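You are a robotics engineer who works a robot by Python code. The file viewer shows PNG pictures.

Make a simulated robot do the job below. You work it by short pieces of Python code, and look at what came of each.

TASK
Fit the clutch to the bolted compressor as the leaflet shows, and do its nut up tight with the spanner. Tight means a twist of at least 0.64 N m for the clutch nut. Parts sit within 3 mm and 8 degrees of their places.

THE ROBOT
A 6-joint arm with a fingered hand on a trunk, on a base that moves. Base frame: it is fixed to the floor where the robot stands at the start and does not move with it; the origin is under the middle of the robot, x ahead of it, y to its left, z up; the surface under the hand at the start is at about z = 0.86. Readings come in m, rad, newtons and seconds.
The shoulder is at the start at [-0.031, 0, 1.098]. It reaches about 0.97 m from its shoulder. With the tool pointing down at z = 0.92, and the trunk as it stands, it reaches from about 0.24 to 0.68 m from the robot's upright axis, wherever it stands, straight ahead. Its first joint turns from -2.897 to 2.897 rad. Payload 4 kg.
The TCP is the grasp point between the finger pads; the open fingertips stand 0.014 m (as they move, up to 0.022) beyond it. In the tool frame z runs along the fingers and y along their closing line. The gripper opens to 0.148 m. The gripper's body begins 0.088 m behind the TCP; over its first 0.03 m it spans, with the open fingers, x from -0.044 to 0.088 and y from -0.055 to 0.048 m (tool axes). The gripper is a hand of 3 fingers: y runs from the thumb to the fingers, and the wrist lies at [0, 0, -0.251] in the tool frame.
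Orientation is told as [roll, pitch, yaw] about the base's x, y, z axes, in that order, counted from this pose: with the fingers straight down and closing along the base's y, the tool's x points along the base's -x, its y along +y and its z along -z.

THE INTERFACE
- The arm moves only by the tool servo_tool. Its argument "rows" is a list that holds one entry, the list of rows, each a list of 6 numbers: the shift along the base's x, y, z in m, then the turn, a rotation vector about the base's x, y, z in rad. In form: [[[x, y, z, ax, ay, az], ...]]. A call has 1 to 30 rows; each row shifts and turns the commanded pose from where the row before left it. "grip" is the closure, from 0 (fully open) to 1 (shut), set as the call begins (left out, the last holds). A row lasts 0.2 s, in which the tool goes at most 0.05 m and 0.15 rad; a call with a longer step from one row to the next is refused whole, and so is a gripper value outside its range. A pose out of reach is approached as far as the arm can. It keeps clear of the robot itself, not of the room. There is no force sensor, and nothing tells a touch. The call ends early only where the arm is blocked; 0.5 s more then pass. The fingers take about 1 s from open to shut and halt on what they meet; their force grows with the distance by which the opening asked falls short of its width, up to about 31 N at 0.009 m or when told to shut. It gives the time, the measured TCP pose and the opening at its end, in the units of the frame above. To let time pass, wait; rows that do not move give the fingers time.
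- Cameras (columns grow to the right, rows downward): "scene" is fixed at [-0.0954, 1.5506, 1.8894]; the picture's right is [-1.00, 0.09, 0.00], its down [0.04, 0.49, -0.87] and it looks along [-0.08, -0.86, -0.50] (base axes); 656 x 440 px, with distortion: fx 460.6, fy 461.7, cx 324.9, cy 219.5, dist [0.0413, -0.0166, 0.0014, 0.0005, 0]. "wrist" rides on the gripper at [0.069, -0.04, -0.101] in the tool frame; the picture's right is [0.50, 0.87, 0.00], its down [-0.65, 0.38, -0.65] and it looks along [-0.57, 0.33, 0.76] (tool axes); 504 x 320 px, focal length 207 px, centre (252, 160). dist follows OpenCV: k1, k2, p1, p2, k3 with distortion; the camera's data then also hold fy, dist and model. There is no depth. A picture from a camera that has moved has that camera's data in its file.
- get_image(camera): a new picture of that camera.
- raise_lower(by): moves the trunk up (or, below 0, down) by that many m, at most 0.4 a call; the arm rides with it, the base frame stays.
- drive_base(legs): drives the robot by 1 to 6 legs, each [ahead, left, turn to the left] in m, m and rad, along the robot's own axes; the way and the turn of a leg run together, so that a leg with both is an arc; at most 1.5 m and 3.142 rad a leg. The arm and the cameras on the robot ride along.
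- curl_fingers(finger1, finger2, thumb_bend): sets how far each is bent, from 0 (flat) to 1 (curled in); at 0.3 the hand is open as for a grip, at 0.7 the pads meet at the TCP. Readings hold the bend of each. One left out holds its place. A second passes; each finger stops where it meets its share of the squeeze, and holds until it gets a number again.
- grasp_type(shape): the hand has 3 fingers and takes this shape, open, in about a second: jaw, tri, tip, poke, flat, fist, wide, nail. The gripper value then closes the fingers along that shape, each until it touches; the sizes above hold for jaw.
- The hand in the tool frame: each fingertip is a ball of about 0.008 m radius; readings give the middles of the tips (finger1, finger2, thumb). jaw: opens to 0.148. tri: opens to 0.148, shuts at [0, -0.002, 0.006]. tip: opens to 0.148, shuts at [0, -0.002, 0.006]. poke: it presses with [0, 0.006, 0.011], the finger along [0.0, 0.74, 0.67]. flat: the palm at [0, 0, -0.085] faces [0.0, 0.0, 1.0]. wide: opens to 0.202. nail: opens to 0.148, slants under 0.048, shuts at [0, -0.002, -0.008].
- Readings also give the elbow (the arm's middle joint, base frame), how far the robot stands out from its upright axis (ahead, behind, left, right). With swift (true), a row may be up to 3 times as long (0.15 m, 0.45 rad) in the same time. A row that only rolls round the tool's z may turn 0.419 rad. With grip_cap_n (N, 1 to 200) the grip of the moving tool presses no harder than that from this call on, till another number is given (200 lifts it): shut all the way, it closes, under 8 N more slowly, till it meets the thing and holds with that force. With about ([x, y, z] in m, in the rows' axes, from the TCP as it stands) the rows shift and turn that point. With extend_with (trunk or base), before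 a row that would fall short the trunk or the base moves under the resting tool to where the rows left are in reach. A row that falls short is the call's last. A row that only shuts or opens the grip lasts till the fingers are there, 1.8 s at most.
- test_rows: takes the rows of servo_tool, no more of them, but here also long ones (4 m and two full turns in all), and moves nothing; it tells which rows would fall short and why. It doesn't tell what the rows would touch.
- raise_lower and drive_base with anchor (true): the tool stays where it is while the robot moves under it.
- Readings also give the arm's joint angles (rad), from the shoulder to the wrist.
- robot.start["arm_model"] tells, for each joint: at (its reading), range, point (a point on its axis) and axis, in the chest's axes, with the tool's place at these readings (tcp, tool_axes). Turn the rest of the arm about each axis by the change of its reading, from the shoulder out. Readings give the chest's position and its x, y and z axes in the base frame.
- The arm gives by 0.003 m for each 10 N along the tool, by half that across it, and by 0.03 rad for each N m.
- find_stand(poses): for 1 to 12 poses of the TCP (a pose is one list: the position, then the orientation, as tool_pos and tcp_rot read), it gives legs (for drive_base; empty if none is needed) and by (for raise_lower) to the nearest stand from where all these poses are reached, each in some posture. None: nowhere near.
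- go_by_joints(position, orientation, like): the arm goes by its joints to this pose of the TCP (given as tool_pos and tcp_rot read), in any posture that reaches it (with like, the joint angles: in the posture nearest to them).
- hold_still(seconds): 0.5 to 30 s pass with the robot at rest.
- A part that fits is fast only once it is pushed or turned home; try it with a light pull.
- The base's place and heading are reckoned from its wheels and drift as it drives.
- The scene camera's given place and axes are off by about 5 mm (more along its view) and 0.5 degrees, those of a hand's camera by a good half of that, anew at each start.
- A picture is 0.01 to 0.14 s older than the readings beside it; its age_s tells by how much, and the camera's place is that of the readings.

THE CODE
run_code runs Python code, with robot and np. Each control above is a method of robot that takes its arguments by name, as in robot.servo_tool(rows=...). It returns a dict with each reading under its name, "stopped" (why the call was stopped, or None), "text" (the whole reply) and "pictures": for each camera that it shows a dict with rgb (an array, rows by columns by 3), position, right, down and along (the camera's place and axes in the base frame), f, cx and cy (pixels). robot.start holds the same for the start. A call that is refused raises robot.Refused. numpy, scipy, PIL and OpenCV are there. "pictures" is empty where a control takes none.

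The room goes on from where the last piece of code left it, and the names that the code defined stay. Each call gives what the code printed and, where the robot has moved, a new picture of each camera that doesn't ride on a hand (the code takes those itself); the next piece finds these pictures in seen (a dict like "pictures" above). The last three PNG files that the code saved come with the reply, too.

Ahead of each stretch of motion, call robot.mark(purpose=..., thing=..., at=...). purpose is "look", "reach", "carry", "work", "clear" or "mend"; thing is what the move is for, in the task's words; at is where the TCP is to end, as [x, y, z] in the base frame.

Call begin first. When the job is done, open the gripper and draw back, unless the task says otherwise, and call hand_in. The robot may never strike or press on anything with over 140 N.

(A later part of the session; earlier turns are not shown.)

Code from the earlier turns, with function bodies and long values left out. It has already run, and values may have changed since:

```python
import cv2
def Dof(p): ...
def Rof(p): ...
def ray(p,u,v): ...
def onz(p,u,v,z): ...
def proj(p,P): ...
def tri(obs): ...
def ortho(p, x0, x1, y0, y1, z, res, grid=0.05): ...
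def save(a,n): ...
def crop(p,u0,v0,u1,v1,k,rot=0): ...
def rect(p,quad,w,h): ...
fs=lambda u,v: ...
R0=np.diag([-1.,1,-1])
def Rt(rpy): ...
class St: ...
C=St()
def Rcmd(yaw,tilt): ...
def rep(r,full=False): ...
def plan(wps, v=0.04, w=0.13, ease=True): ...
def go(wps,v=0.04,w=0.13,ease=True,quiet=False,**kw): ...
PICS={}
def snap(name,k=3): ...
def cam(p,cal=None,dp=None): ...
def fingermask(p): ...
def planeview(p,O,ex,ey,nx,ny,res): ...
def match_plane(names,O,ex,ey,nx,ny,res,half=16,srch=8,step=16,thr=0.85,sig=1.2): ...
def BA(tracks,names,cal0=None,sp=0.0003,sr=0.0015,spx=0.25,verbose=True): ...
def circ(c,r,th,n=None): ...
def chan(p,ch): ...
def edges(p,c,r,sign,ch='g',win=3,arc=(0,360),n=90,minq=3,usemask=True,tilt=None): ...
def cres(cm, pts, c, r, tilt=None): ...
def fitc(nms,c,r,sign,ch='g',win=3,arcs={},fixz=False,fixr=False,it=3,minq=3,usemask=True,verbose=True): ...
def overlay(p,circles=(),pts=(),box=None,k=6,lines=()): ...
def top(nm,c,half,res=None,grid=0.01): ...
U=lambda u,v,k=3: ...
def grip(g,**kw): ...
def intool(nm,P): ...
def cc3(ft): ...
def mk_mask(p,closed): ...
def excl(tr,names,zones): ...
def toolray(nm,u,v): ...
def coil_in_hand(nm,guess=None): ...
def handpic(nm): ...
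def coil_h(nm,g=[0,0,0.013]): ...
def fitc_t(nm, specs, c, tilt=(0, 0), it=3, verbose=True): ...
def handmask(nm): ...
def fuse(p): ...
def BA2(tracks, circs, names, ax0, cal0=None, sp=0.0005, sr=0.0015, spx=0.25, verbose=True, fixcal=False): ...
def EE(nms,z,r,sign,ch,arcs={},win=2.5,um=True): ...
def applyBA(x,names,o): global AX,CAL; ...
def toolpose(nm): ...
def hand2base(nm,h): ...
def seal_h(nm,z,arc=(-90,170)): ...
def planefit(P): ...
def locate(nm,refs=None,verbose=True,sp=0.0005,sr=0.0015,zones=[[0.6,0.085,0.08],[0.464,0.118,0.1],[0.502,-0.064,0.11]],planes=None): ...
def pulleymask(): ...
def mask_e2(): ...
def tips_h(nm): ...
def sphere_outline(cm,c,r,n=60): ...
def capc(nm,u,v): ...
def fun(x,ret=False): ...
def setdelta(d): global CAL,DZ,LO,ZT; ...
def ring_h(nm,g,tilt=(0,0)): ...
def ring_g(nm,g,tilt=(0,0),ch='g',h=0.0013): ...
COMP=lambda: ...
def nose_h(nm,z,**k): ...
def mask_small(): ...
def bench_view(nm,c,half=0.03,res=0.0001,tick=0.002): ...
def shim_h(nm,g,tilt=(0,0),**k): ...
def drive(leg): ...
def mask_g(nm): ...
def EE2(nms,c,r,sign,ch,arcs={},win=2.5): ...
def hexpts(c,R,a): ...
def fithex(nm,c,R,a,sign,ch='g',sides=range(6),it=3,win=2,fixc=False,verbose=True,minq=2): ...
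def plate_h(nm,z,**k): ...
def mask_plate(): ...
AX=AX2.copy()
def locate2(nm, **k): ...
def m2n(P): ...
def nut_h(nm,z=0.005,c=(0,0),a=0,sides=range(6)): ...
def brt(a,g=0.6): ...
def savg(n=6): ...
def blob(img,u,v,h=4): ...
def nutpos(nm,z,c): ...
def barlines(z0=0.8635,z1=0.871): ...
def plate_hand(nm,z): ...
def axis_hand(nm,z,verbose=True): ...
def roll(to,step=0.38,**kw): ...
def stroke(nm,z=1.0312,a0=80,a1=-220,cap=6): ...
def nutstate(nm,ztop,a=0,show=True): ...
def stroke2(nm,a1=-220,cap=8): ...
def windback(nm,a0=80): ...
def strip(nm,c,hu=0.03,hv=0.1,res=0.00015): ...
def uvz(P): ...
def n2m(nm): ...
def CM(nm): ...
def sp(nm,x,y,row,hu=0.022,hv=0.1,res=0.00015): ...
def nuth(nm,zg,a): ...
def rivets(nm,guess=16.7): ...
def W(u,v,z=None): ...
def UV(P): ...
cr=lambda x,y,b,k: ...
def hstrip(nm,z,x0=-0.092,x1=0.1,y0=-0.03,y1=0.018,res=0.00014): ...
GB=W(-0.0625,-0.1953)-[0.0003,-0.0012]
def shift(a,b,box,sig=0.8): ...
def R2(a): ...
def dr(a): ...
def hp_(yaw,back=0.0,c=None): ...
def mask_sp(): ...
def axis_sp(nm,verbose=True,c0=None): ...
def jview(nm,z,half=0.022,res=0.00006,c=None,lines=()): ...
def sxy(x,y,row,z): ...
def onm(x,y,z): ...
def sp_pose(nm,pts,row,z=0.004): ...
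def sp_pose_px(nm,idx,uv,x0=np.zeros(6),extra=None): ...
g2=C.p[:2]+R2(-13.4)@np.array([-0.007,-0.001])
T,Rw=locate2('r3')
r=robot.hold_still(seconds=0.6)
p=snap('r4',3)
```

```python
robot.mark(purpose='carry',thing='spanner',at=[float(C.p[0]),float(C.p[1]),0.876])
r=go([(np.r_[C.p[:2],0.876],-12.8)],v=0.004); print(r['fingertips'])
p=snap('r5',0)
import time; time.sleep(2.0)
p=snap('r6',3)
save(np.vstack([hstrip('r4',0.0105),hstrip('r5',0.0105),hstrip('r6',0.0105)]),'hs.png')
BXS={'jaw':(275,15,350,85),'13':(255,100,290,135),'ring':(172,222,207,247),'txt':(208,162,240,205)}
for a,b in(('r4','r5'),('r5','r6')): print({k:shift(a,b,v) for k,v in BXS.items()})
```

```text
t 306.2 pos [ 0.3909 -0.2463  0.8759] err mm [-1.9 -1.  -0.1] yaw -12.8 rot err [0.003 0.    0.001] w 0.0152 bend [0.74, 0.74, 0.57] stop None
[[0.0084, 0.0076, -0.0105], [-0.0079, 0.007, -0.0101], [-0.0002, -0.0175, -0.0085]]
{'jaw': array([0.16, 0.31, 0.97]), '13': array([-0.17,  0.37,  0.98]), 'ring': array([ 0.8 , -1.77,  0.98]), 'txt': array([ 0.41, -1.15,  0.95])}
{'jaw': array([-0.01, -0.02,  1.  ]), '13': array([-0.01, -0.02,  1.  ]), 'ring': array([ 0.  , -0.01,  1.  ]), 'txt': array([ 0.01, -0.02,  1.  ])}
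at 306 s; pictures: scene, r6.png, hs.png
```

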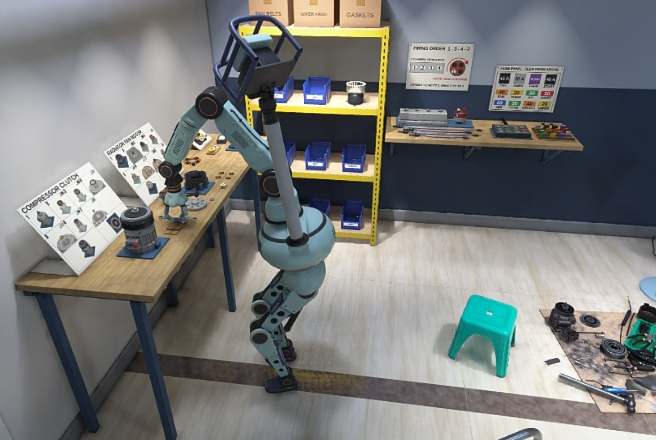

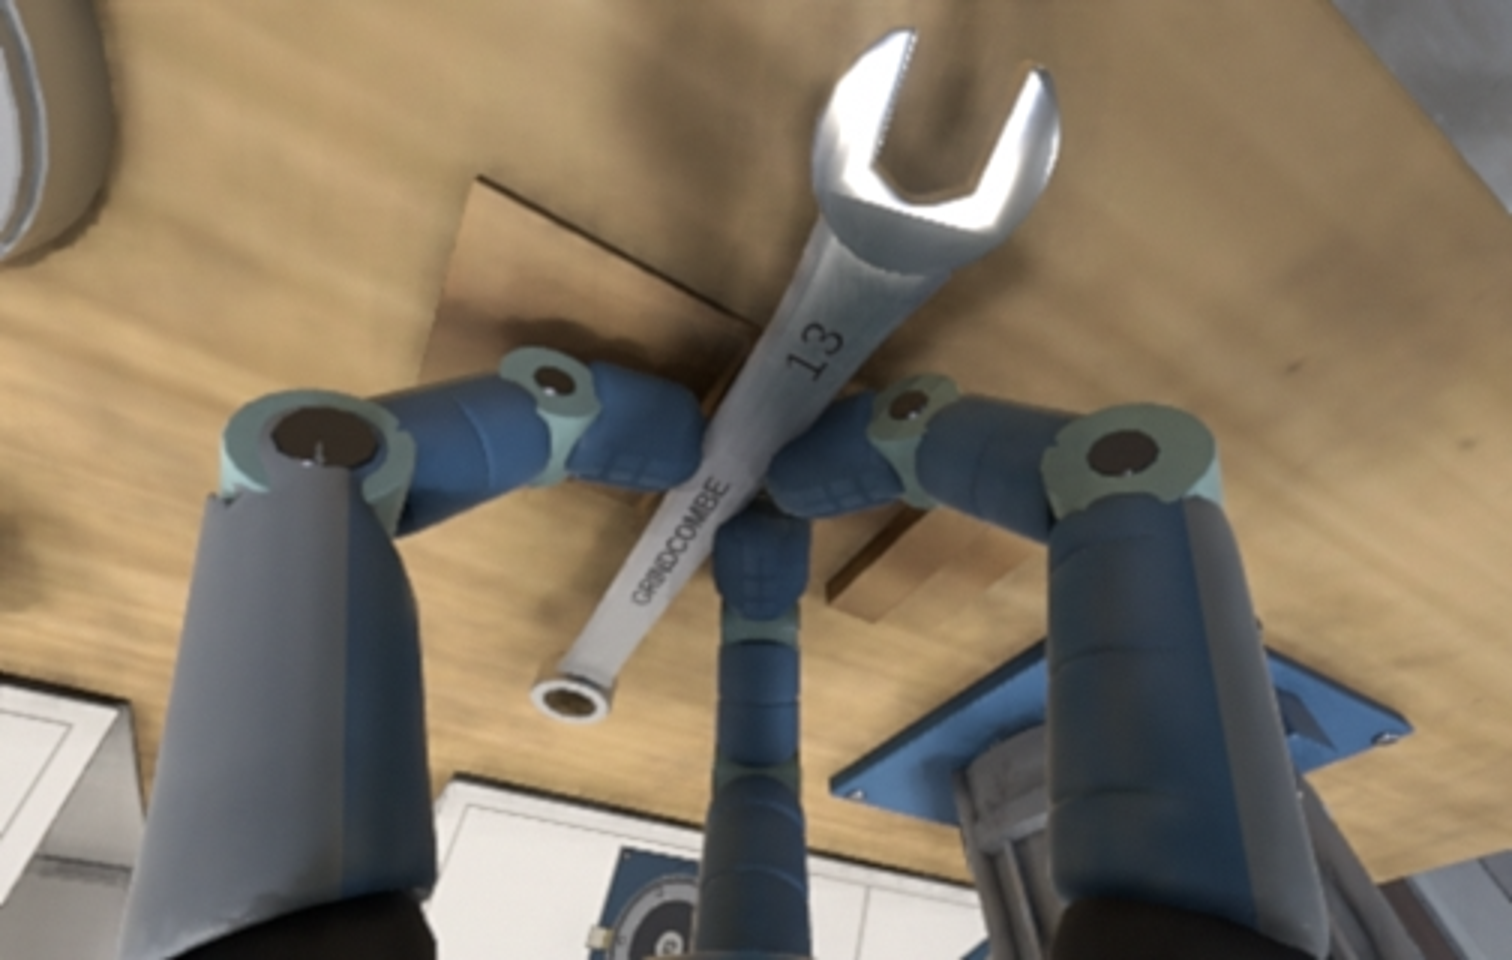

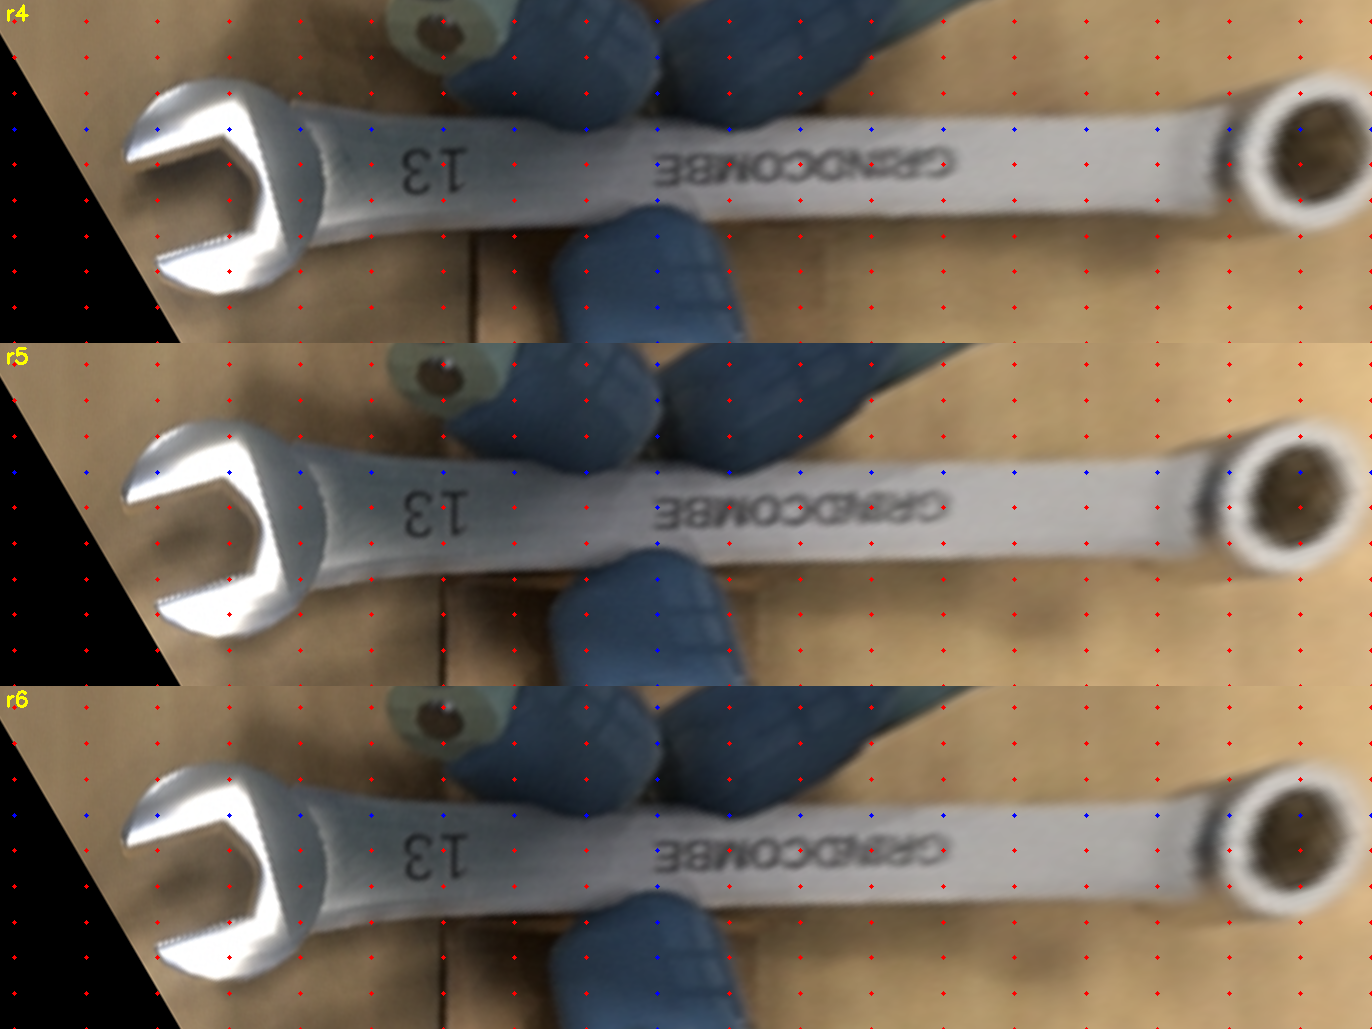

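```python
def jpic(nm,z,c,half=0.02,res=0.00005):
    o=jview(nm,z,half=half,res=res,c=np.array(c))
    for i in range(-4,5):
        for j in range(-4,5):
            x=c[0]+i*.005;y=c[1]+j*.005
            cv2.circle(o,(int(round((x-c[0]+half)/res)),int(round((half-(y-c[1]))/res))),2,(255,0,0) if (i or j) else (0,0,255),-1)
    return o
save(np.hstack([jpic('r3',0.0106,(-0.06,-0.008)),jpic('r6',0.0116,(-0.06,-0.008))]),'j.png')
save(np.hstack([crop(PICS['r3'],262,0,362,100,8),crop(PICS['r6'],262,0,362,100,8)]),'j2.png')
```

```text
at 306 s; pictures: j.png, j2.png
```

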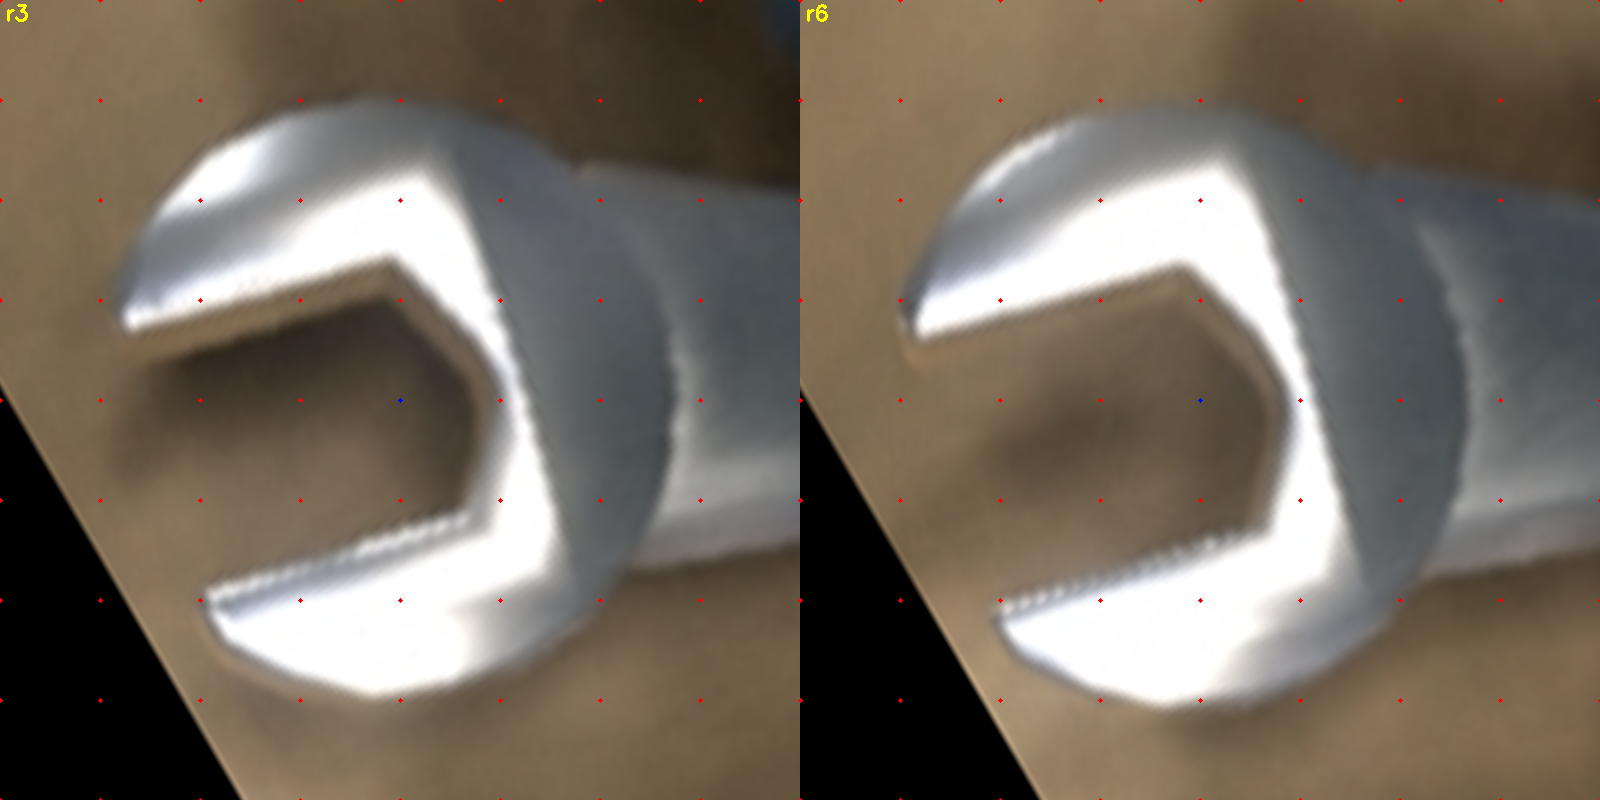

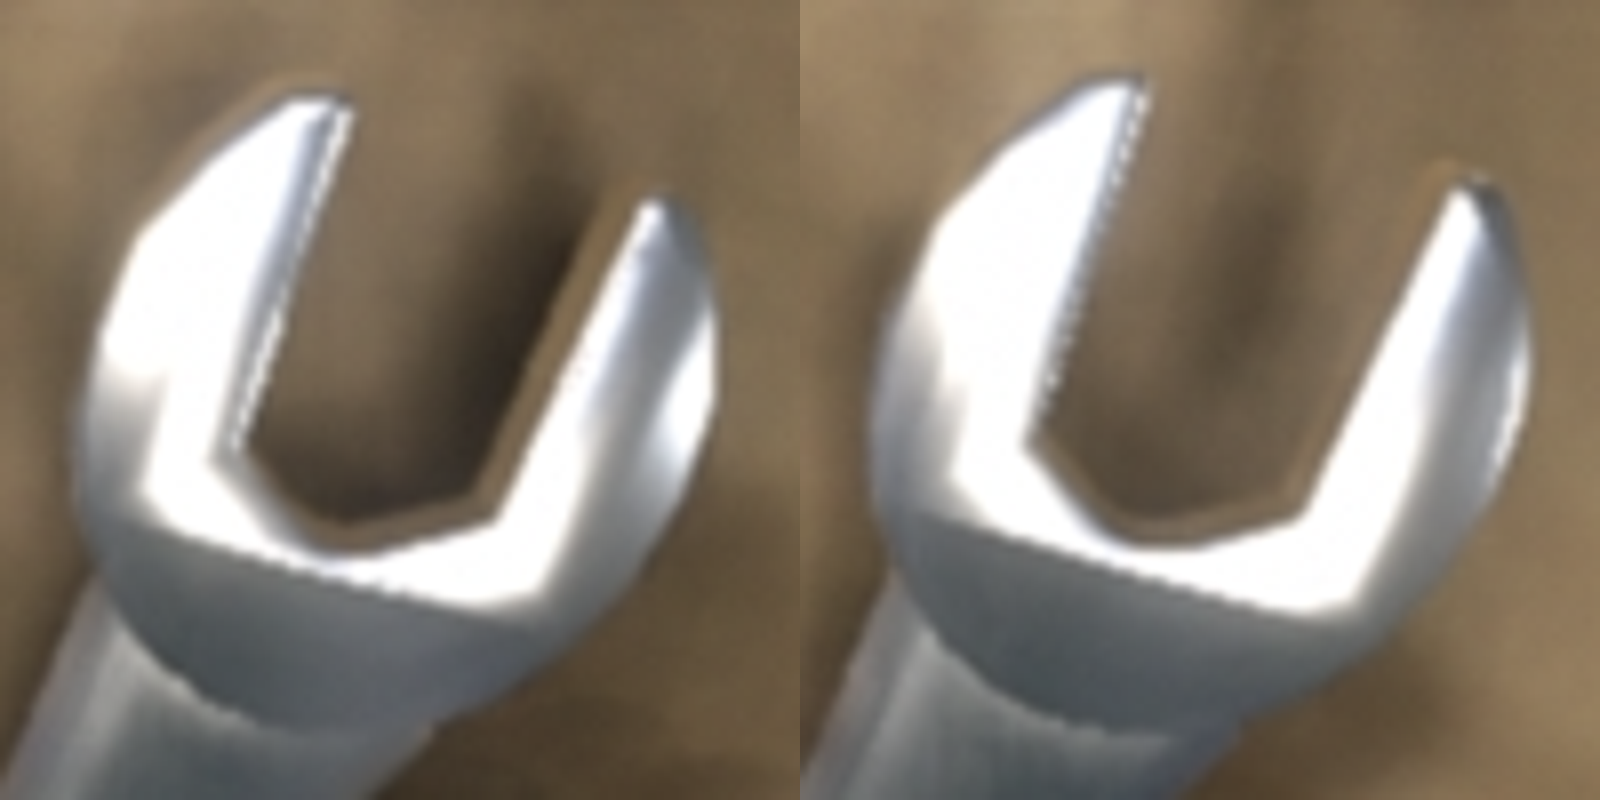

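```python
JH=np.array([-0.0625,-0.00875]); JA=196.3; Y0=44.5-JA+180
pre=hp_(Y0,0.018); print(Y0,pre)
robot.mark(purpose='carry',thing='spanner',at=[float(pre[0]),float(pre[1]),1.035])
r=go([(np.r_[C.p[:2],0.93],-12),([0.412,-0.222,1.025],-5),([0.465,-0.155,1.068],8),(np.r_[pre*0.85+np.array([0.465,-0.155])*0.15,1.064],25),(np.r_[pre,1.050],Y0),(np.r_[pre,1.035],Y0)],v=0.026,w=0.09); print(r['fingertips'])
p=snap('s0',3)
print({k:shift('r6','s0',v) for k,v in BXS.items()})
save(np.vstack([hstrip('r6',0.0105),hstrip('s0',0.0105)]),'hs.png')
```

```text
28.19999999999999 [ 0.5692 -0.0216]
t 310.3 pos [ 0.5695 -0.0216  1.0351] err mm [0.3 0.  0.1] yaw 28.2 rot err [-0.005  0.002 -0.002] w 0.0154 bend [0.74, 0.74, 0.57] stop None
[[0.0084, 0.0076, -0.0105], [-0.0075, 0.0074, -0.0108], [-0.0002, -0.0175, -0.0085]]
{'jaw': array([0.92, 0.78, 0.77]), '13': None, 'ring': array([-0.55,  0.3 ,  0.63]), 'txt': None}
at 310 s; pictures: scene, s0.png, hs.png
```

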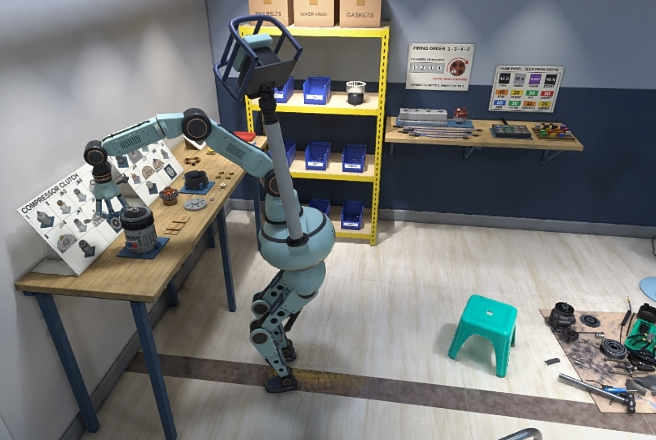

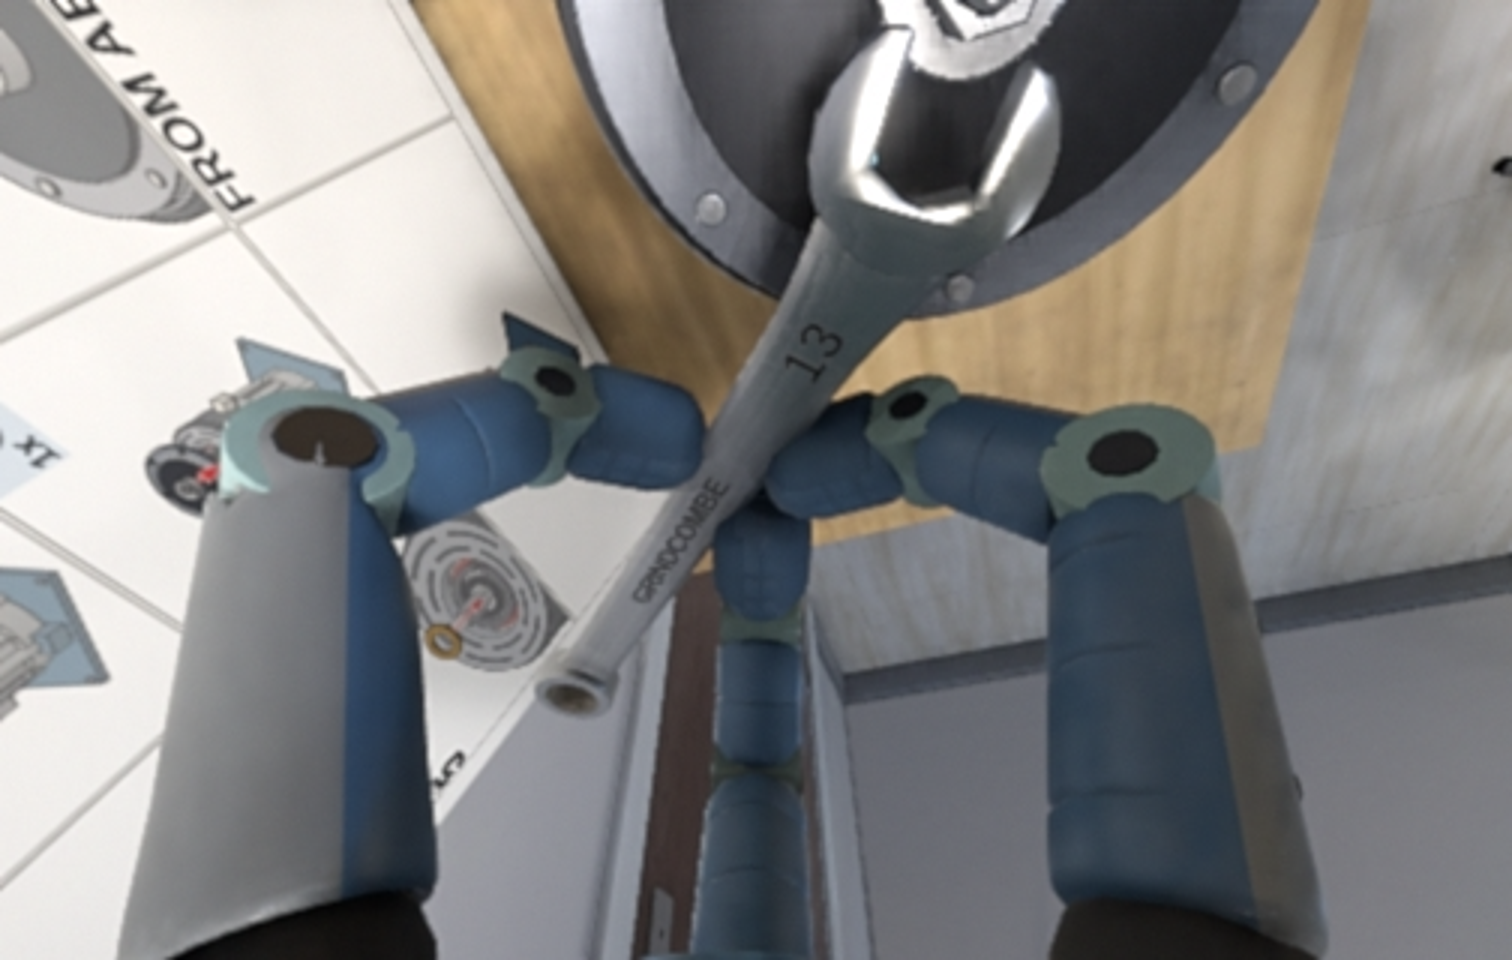

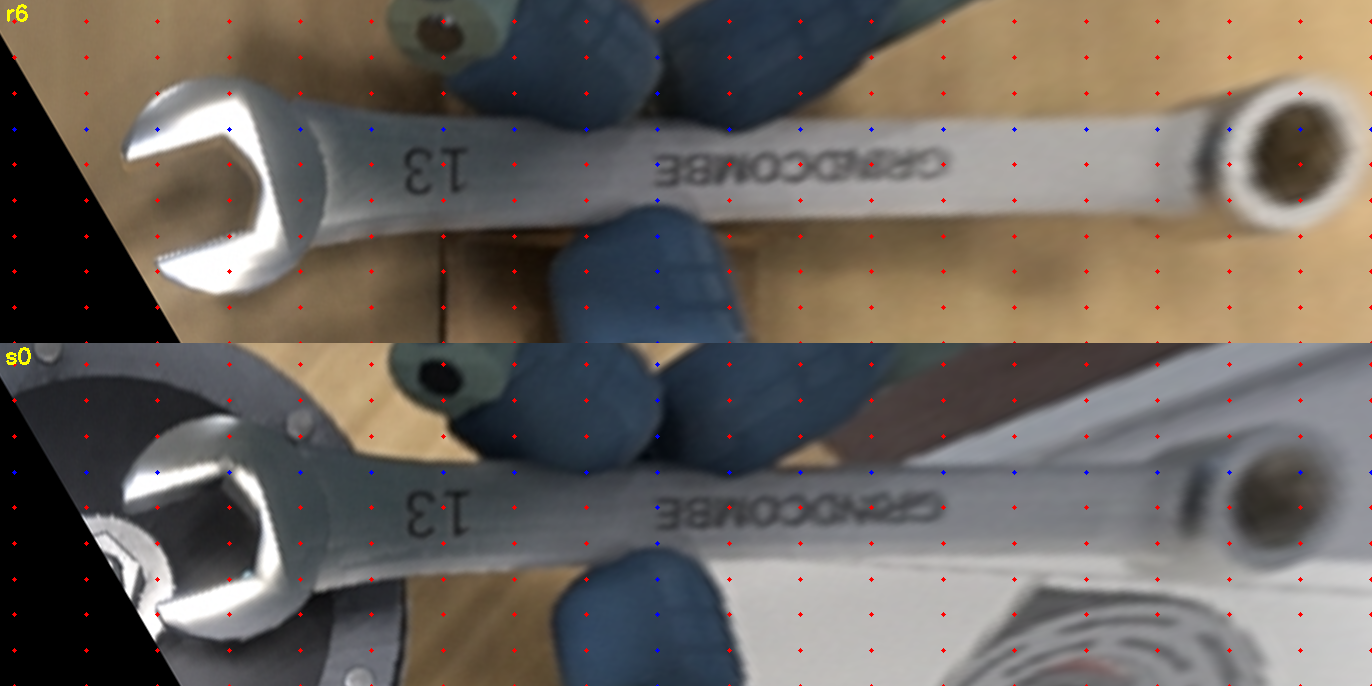

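```python
c,cf=axis_sp('s0')
T,Rw=toolpose('s0'); print(T)
def hexl(c,z,ang,r=0.0075):
    a=np.radians(ang+60*np.arange(7)); return np.c_[c[0]+r*np.cos(a),c[1]+r*np.sin(a),np.full(7,z)]
def jp(nm,z,c,lines=(),half=0.02,res=0.00005):
    o=jview(nm,z,half=half,res=res,c=np.array(c),lines=lines)
    for i in range(-4,5):
        for j in range(-4,5):
            cv2.circle(o,(int(round((i*.005+half)/res)),int(round((half-j*.005)/res))),2,(255,0,0) if (i or j) else (0,0,255),-1)
    return o
th=np.linspace(0,2*np.pi,61)
L=[hexl(c,1.0378-T[2],44.5-Y0),np.c_[c[0]+0.0128*np.cos(th),c[1]+0.0128*np.sin(th),np.full(61,1.031-T[2])]]
save(np.hstack([jp('r3',0.0106,(-0.065,-0.008)),jp('s0',0.0125,(-0.065,-0.008),L)]),'j.png')
```

```text
s0 axis in hand [-79.26 -11.8  -16.39] free z [-79.79 -12.37 -15.23] by readings [-78.61 -12.33 -16.39] n 44
[ 0.569  -0.0235  1.036 ]
at 310 s; pictures: j.png
```

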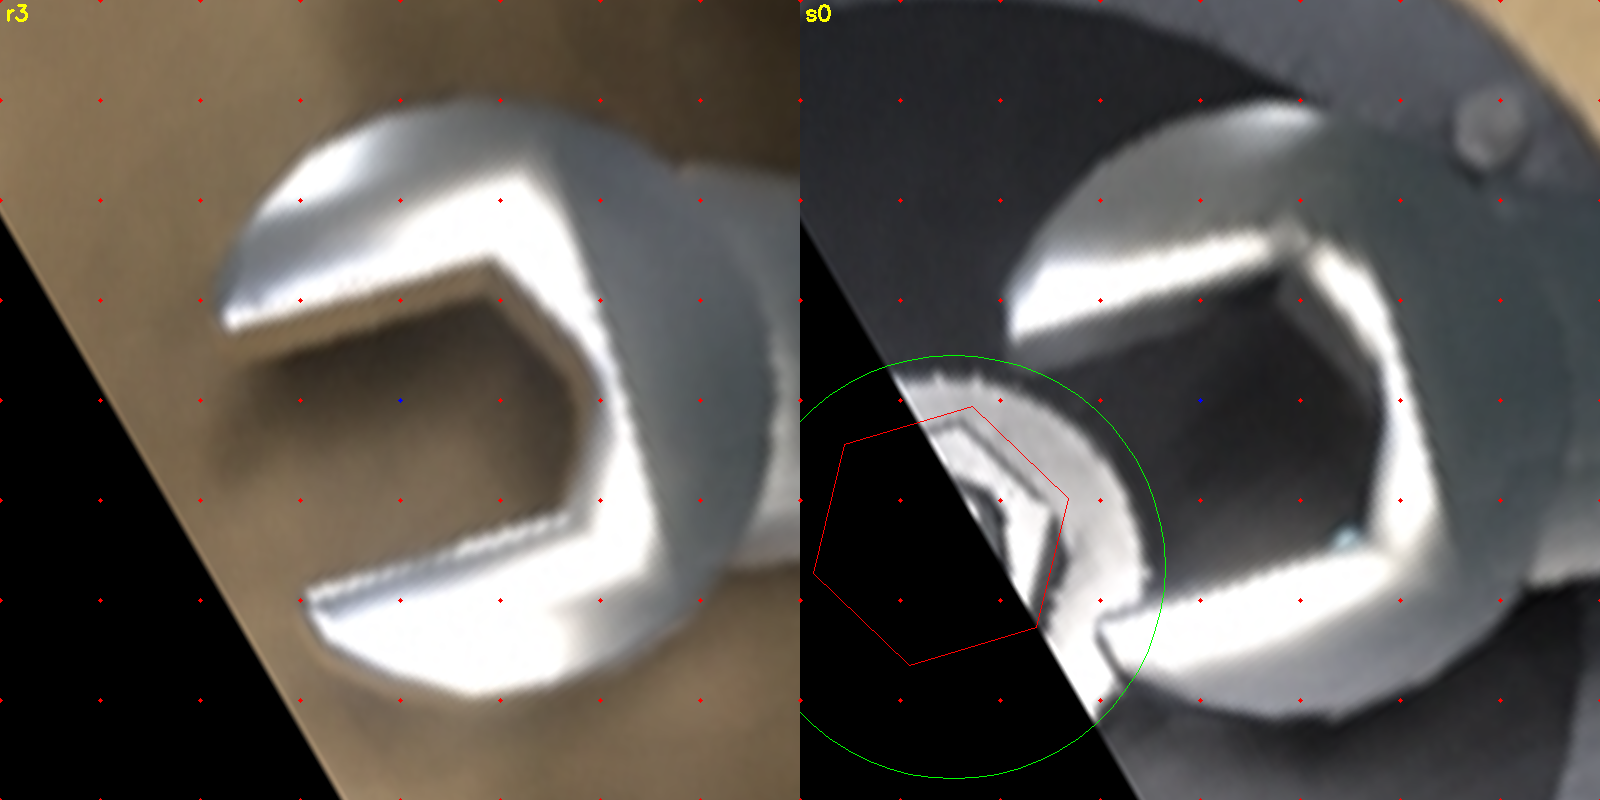

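```python
save(crop(PICS['s0'],270,0,370,60,14),'j2.png')
```

```text
at 310 s; pictures: j2.png
```

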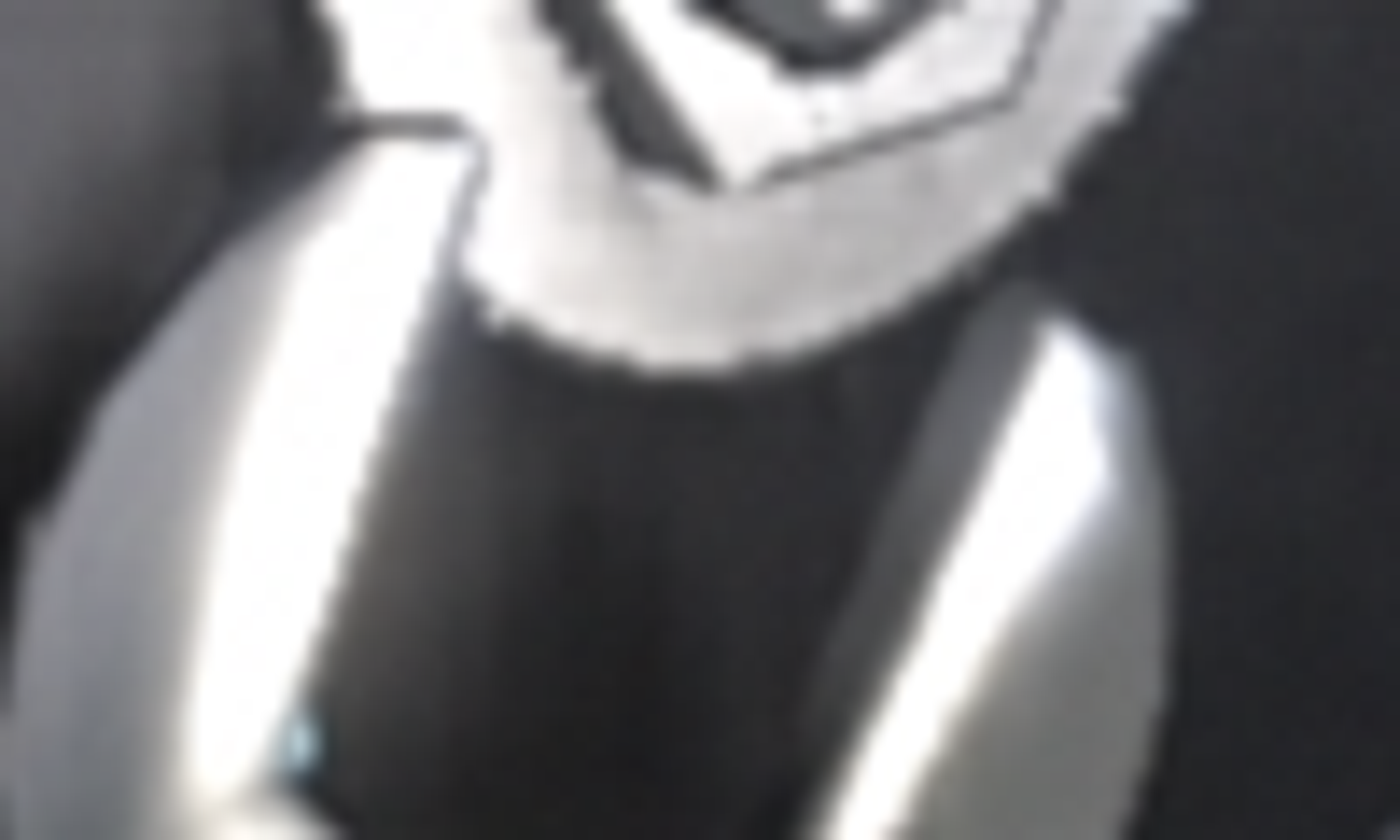

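```python
def mask_sp():
    m=mask_small().astype(np.uint8)
    cv2.fillPoly(m,[np.array([[298,5],[283,15],[268,40],[268,70],[225,150],[170,225],[175,245],[208,243],[262,160],[320,92],[345,80],[357,50],[355,28],[346,17],[338,20],[320,60],[305,62],[294,53],[308,8]])],1); return m>0
tJ=dr(JA-180); nJ=dr(JA-90)
def axis2(nm,c0=None,verbose=True):
    T,Rw=toolpose(nm); h=handpic(nm); PICS[h]['mask']=mask_sp(); hp=cam(PICS[h])
    zt=(T[2]+PICS[nm]['rd']['tool_pos'][2])/2
    c=(Rw@R0).T@(np.r_[AX,1.02]-T) if c0 is None else np.r_[c0,0]; c[2]=1.020-zt
    c1,_,E1=fitc([h],c,0.0414,1,fixr=True,arcs={h:(-130,150)},usemask=True,verbose=False,win=4)
    c2,_,_=fitc([h],np.r_[c1[:2],c[2]],0.0414,1,fixr=True,fixz=True,arcs={h:(-130,150)},usemask=True,verbose=False,win=4)
    try:
        c3,r3,E3=fitc([h],np.r_[c1[:2],c1[2]+0.011],0.0128,-1,fixz=True,usemask=True,verbose=False,win=3); n3=len(E3[h])
    except Exception as e: c3,r3,n3=c1*np.nan,np.nan,0
    if verbose:
        for nme,q in(('ring free z',c1),('ring z read',c2),('hub',c3)): print(nm,nme,np.round(q*1e3,2),'lat %.2f back %.2f'%((q[:2]-JH)@nJ*1e3,-(q[:2]-JH)@tJ*1e3))
        print('   hub r %.2f n'%(r3*1e3),n3,len(E1[h]),'TCP z by ring %.4f read %.4f'%(1.020-c1[2],zt))
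    return c1,c2,c3
c1,c2,c3=axis2('s0')
def nl(c,yaw,ang=44.5): return [hexl(c,c[2]+0.0178,ang-yaw),np.c_[c[0]+0.0128*np.cos(th),c[1]+0.0128*np.sin(th),np.full(61,c[2]+0.011)],hexl(c,c[2]+0.011,ang-yaw)]
save(overlay(PICS['Hs0'],lines=nl(c1,Y0),box=(270,0,370,60),k=14),'j2.png')
```

```text
s0 ring free z [-79.76 -12.37 -15.28] lat 1.37 back 17.58
s0 ring z read [-79.63 -12.21 -15.56] lat 1.49 back 17.41
s0 hub [-79.77 -12.73  -4.28] lat 1.03 back 17.69
   hub r 11.97 n 28 33 TCP z by ring 1.0353 read 1.0356
at 310 s; pictures: j2.png
```

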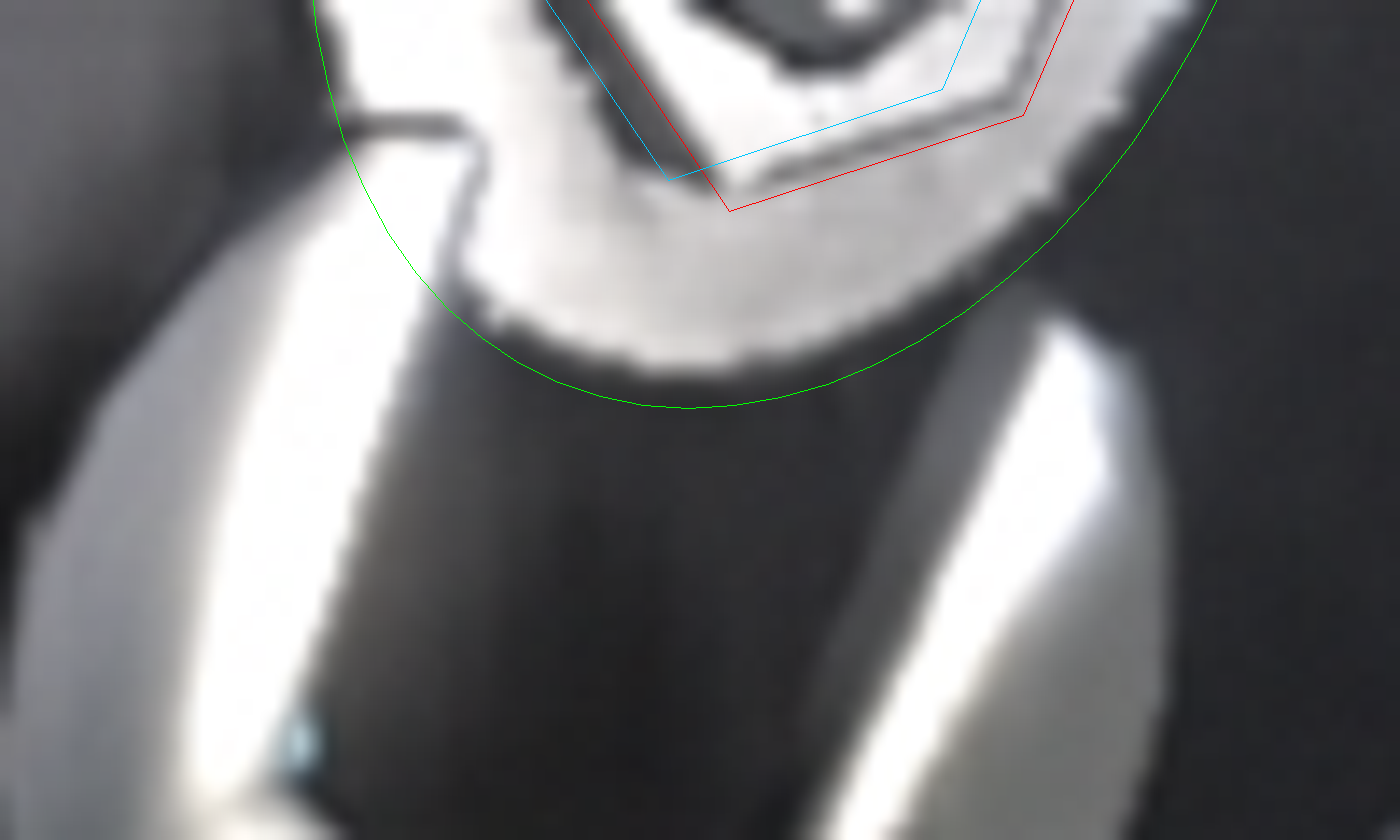

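```python
def step(lat,adv,z=None,yaw=None,v=0.004,hold=False,**kw):
    y=np.degrees(C.yaw); q=C.p[:2]+R2(y)@(nJ*lat*1e-3-tJ*adv*1e-3)
    if yaw is not None: q=q+R2(y)@JH-R2(yaw)@JH
    return go([(np.r_[q,C.p[2] if z is None else z],y if yaw is None else yaw)],v=v,**kw)
robot.mark(purpose='work',thing='spanner onto the clutch nut',at=[*map(float,hp_(Y0)),1.0248])
r=step(1.15,2.2,1.0248); print(r['fingertips'])
p=snap('s1',3); c1,c2,c3=axis2('s1')
save(overlay(PICS['Hs1'],lines=nl(np.r_[c3[:2],c1[2]],Y0)[::2],box=(270,0,370,60),k=14),'j2.png')
save(np.hstack([jp('s0',0.0125,(-0.065,-0.008)),jp('s1',0.0125,(-0.065,-0.008))]),'j.png')
```

```text
t 311.6 pos [ 0.5672 -0.0236  1.0252] err mm [ 0.4 -1.2  0.4] yaw 28.2 rot err [-0.004  0.    -0.004] w 0.0154 bend [0.74, 0.74, 0.57] stop None
[[0.0084, 0.0076, -0.0105], [-0.0075, 0.0074, -0.0108], [-0.0002, -0.0175, -0.0085]]
s1 ring free z [-77.66 -12.26  -4.84] lat 0.89 back 15.54
s1 ring z read [-77.56 -12.16  -5.05] lat 0.96 back 15.41
s1 hub [-77.6  -12.69   6.16] lat 0.46 back 15.60
   hub r 11.90 n 26 42 TCP z by ring 1.0248 read 1.0250
at 312 s; pictures: scene, s1.png, j2.png, j.png
```

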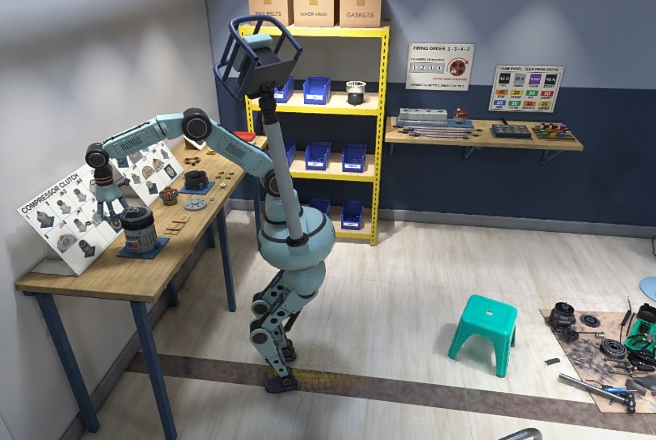

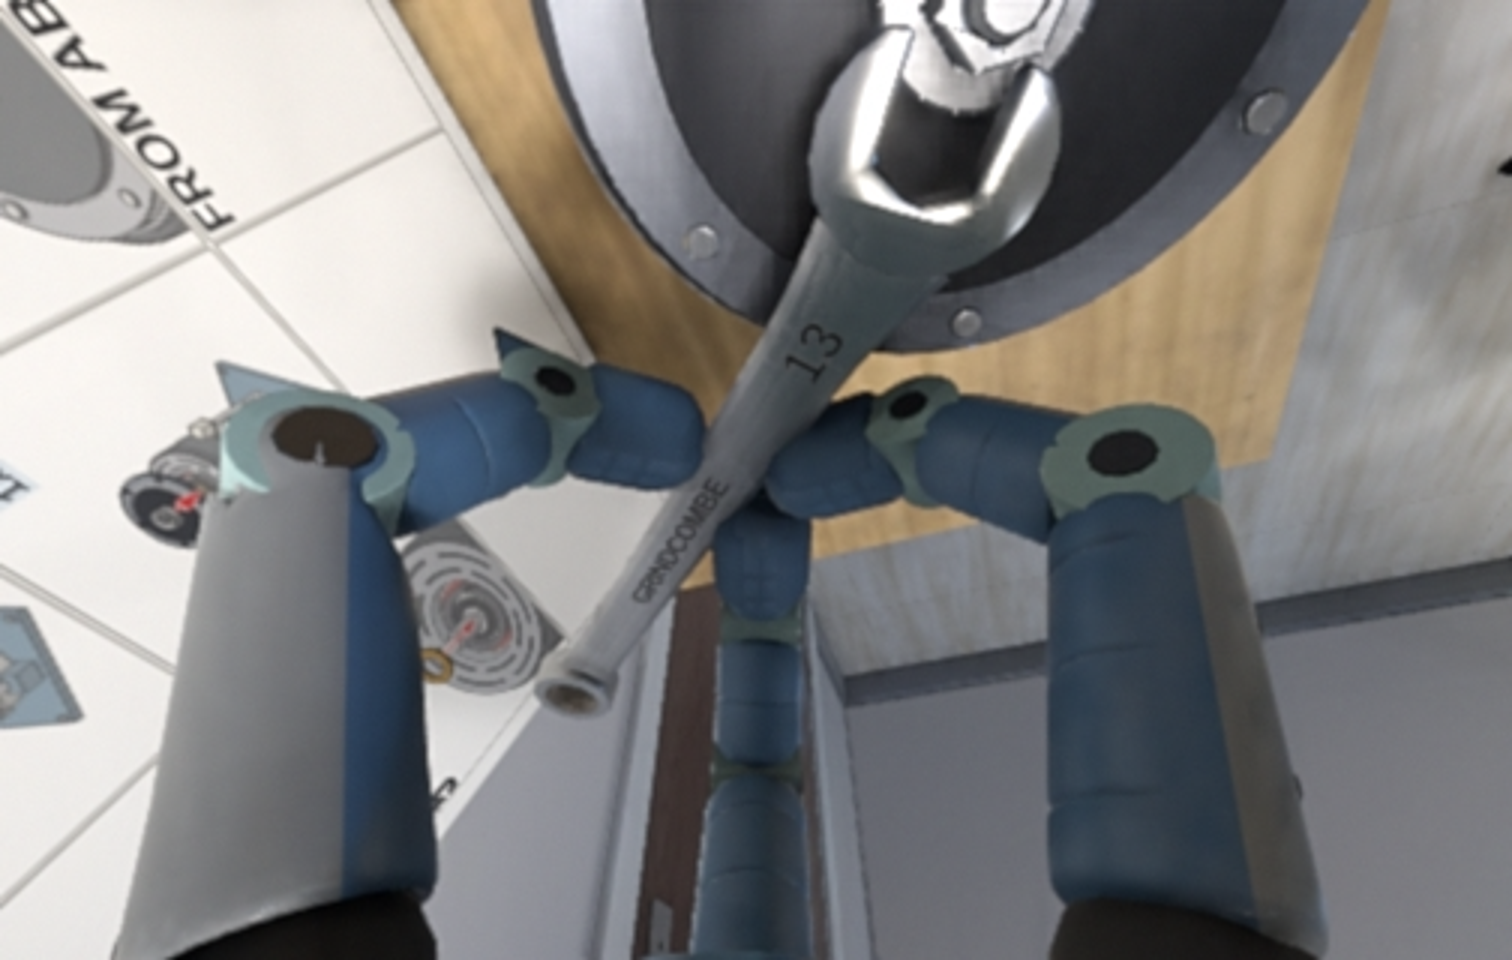

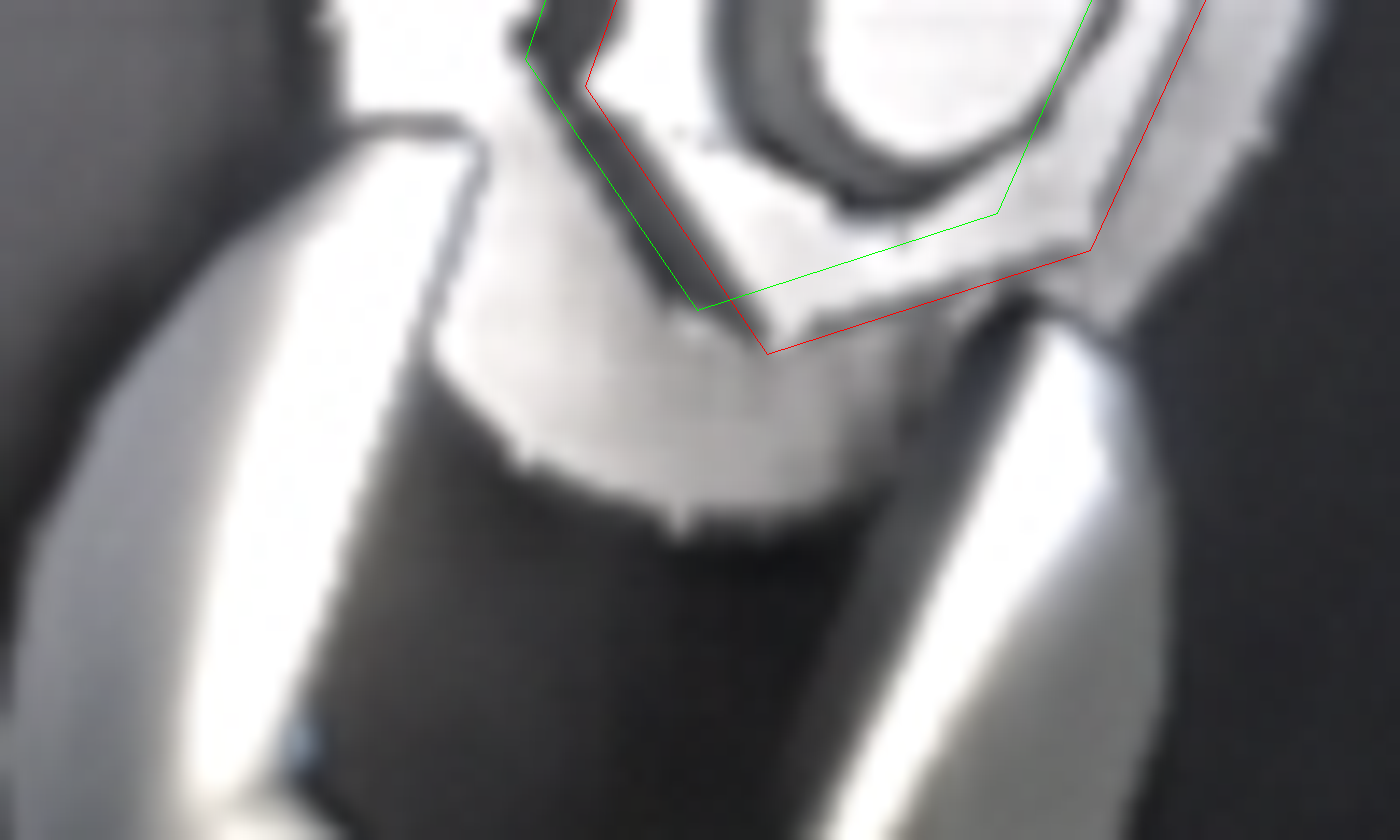

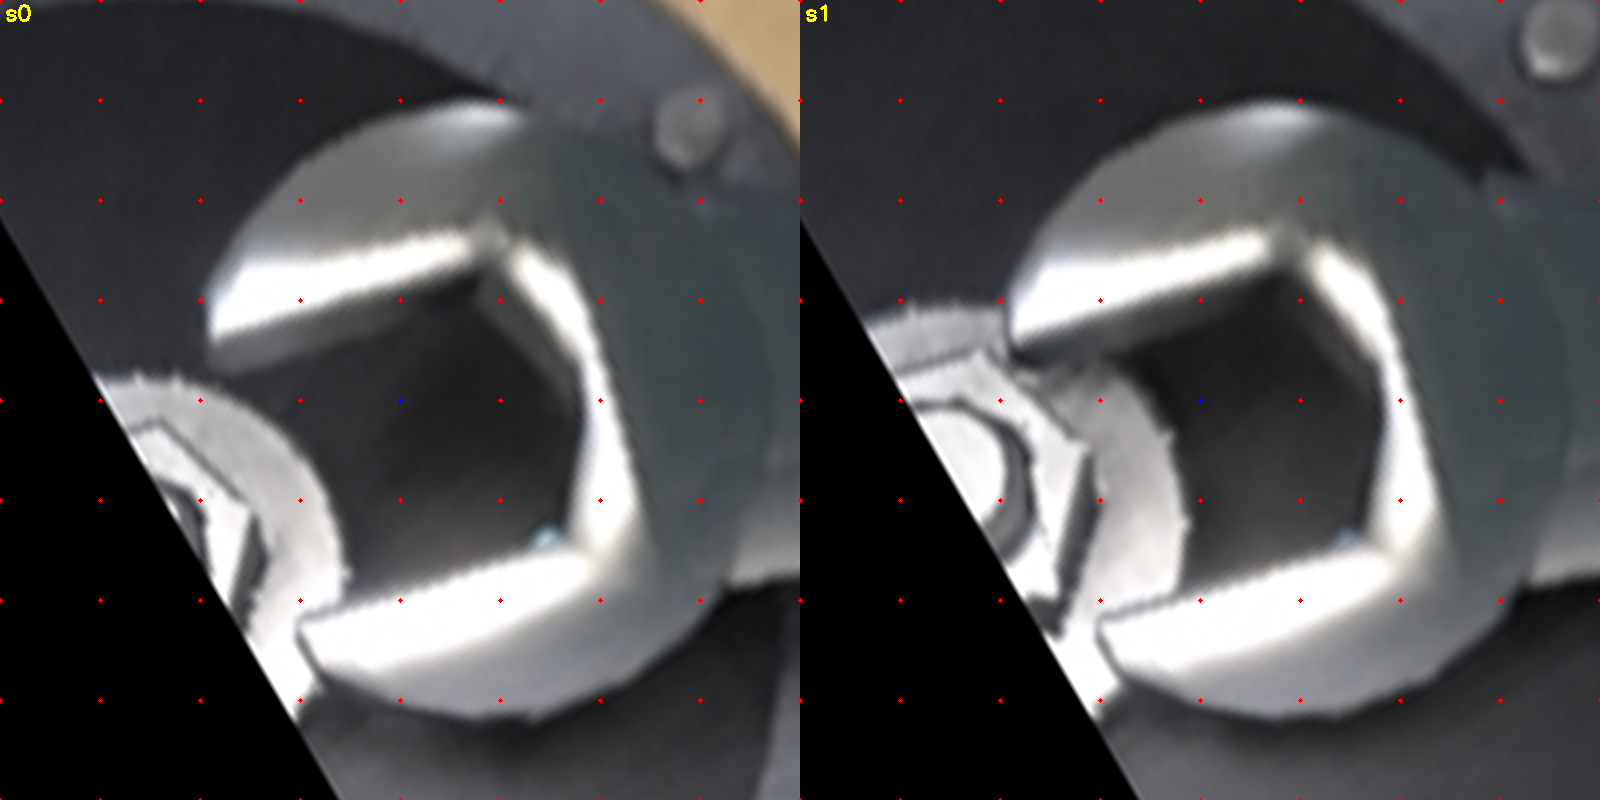

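```python
r=step(0.6,1.1); print(r['fingertips'])
p=snap('s2',0); c1,c2,c3=axis2('s2')
save(overlay(PICS['Hs2'],lines=nl(np.r_[c3[:2],c1[2]],Y0)[::2],box=(270,0,370,60),k=14),'j2.png')
save(np.hstack([jp('s1',0.0125,(-0.065,-0.008)),jp('s2',0.0125,(-0.065,-0.008))]),'j.png')
print({k:shift('s1','s2',v) for k,v in BXS.items()})
```

```text
t 312.1 pos [ 0.5661 -0.0244  1.0264] err mm [ 0.5 -1.7  1.6] yaw 28.2 rot err [-0.005  0.002 -0.004] w 0.0153 bend [0.74, 0.74, 0.57] stop None
[[0.0084, 0.0076, -0.0105], [-0.0075, 0.0074, -0.0108], [-0.0002, -0.0175, -0.0085]]
s2 ring free z [-75.99 -12.83  -4.33] lat -0.13 back 14.10
s2 ring z read [-75.25 -12.21  -5.9 ] lat 0.26 back 13.21
s2 hub [-75.9  -13.2    6.67] lat -0.51 back 14.11
   hub r 11.86 n 24 44 TCP z by ring 1.0243 read 1.0259
{'jaw': array([-1.2 ,  2.61,  0.95]), '13': array([-0.23,  0.82,  0.99]), 'ring': array([-0.21,  0.03,  1.  ]), 'txt': array([-0.14,  0.16,  1.  ])}
at 312 s; pictures: scene, j2.png, j.png
```

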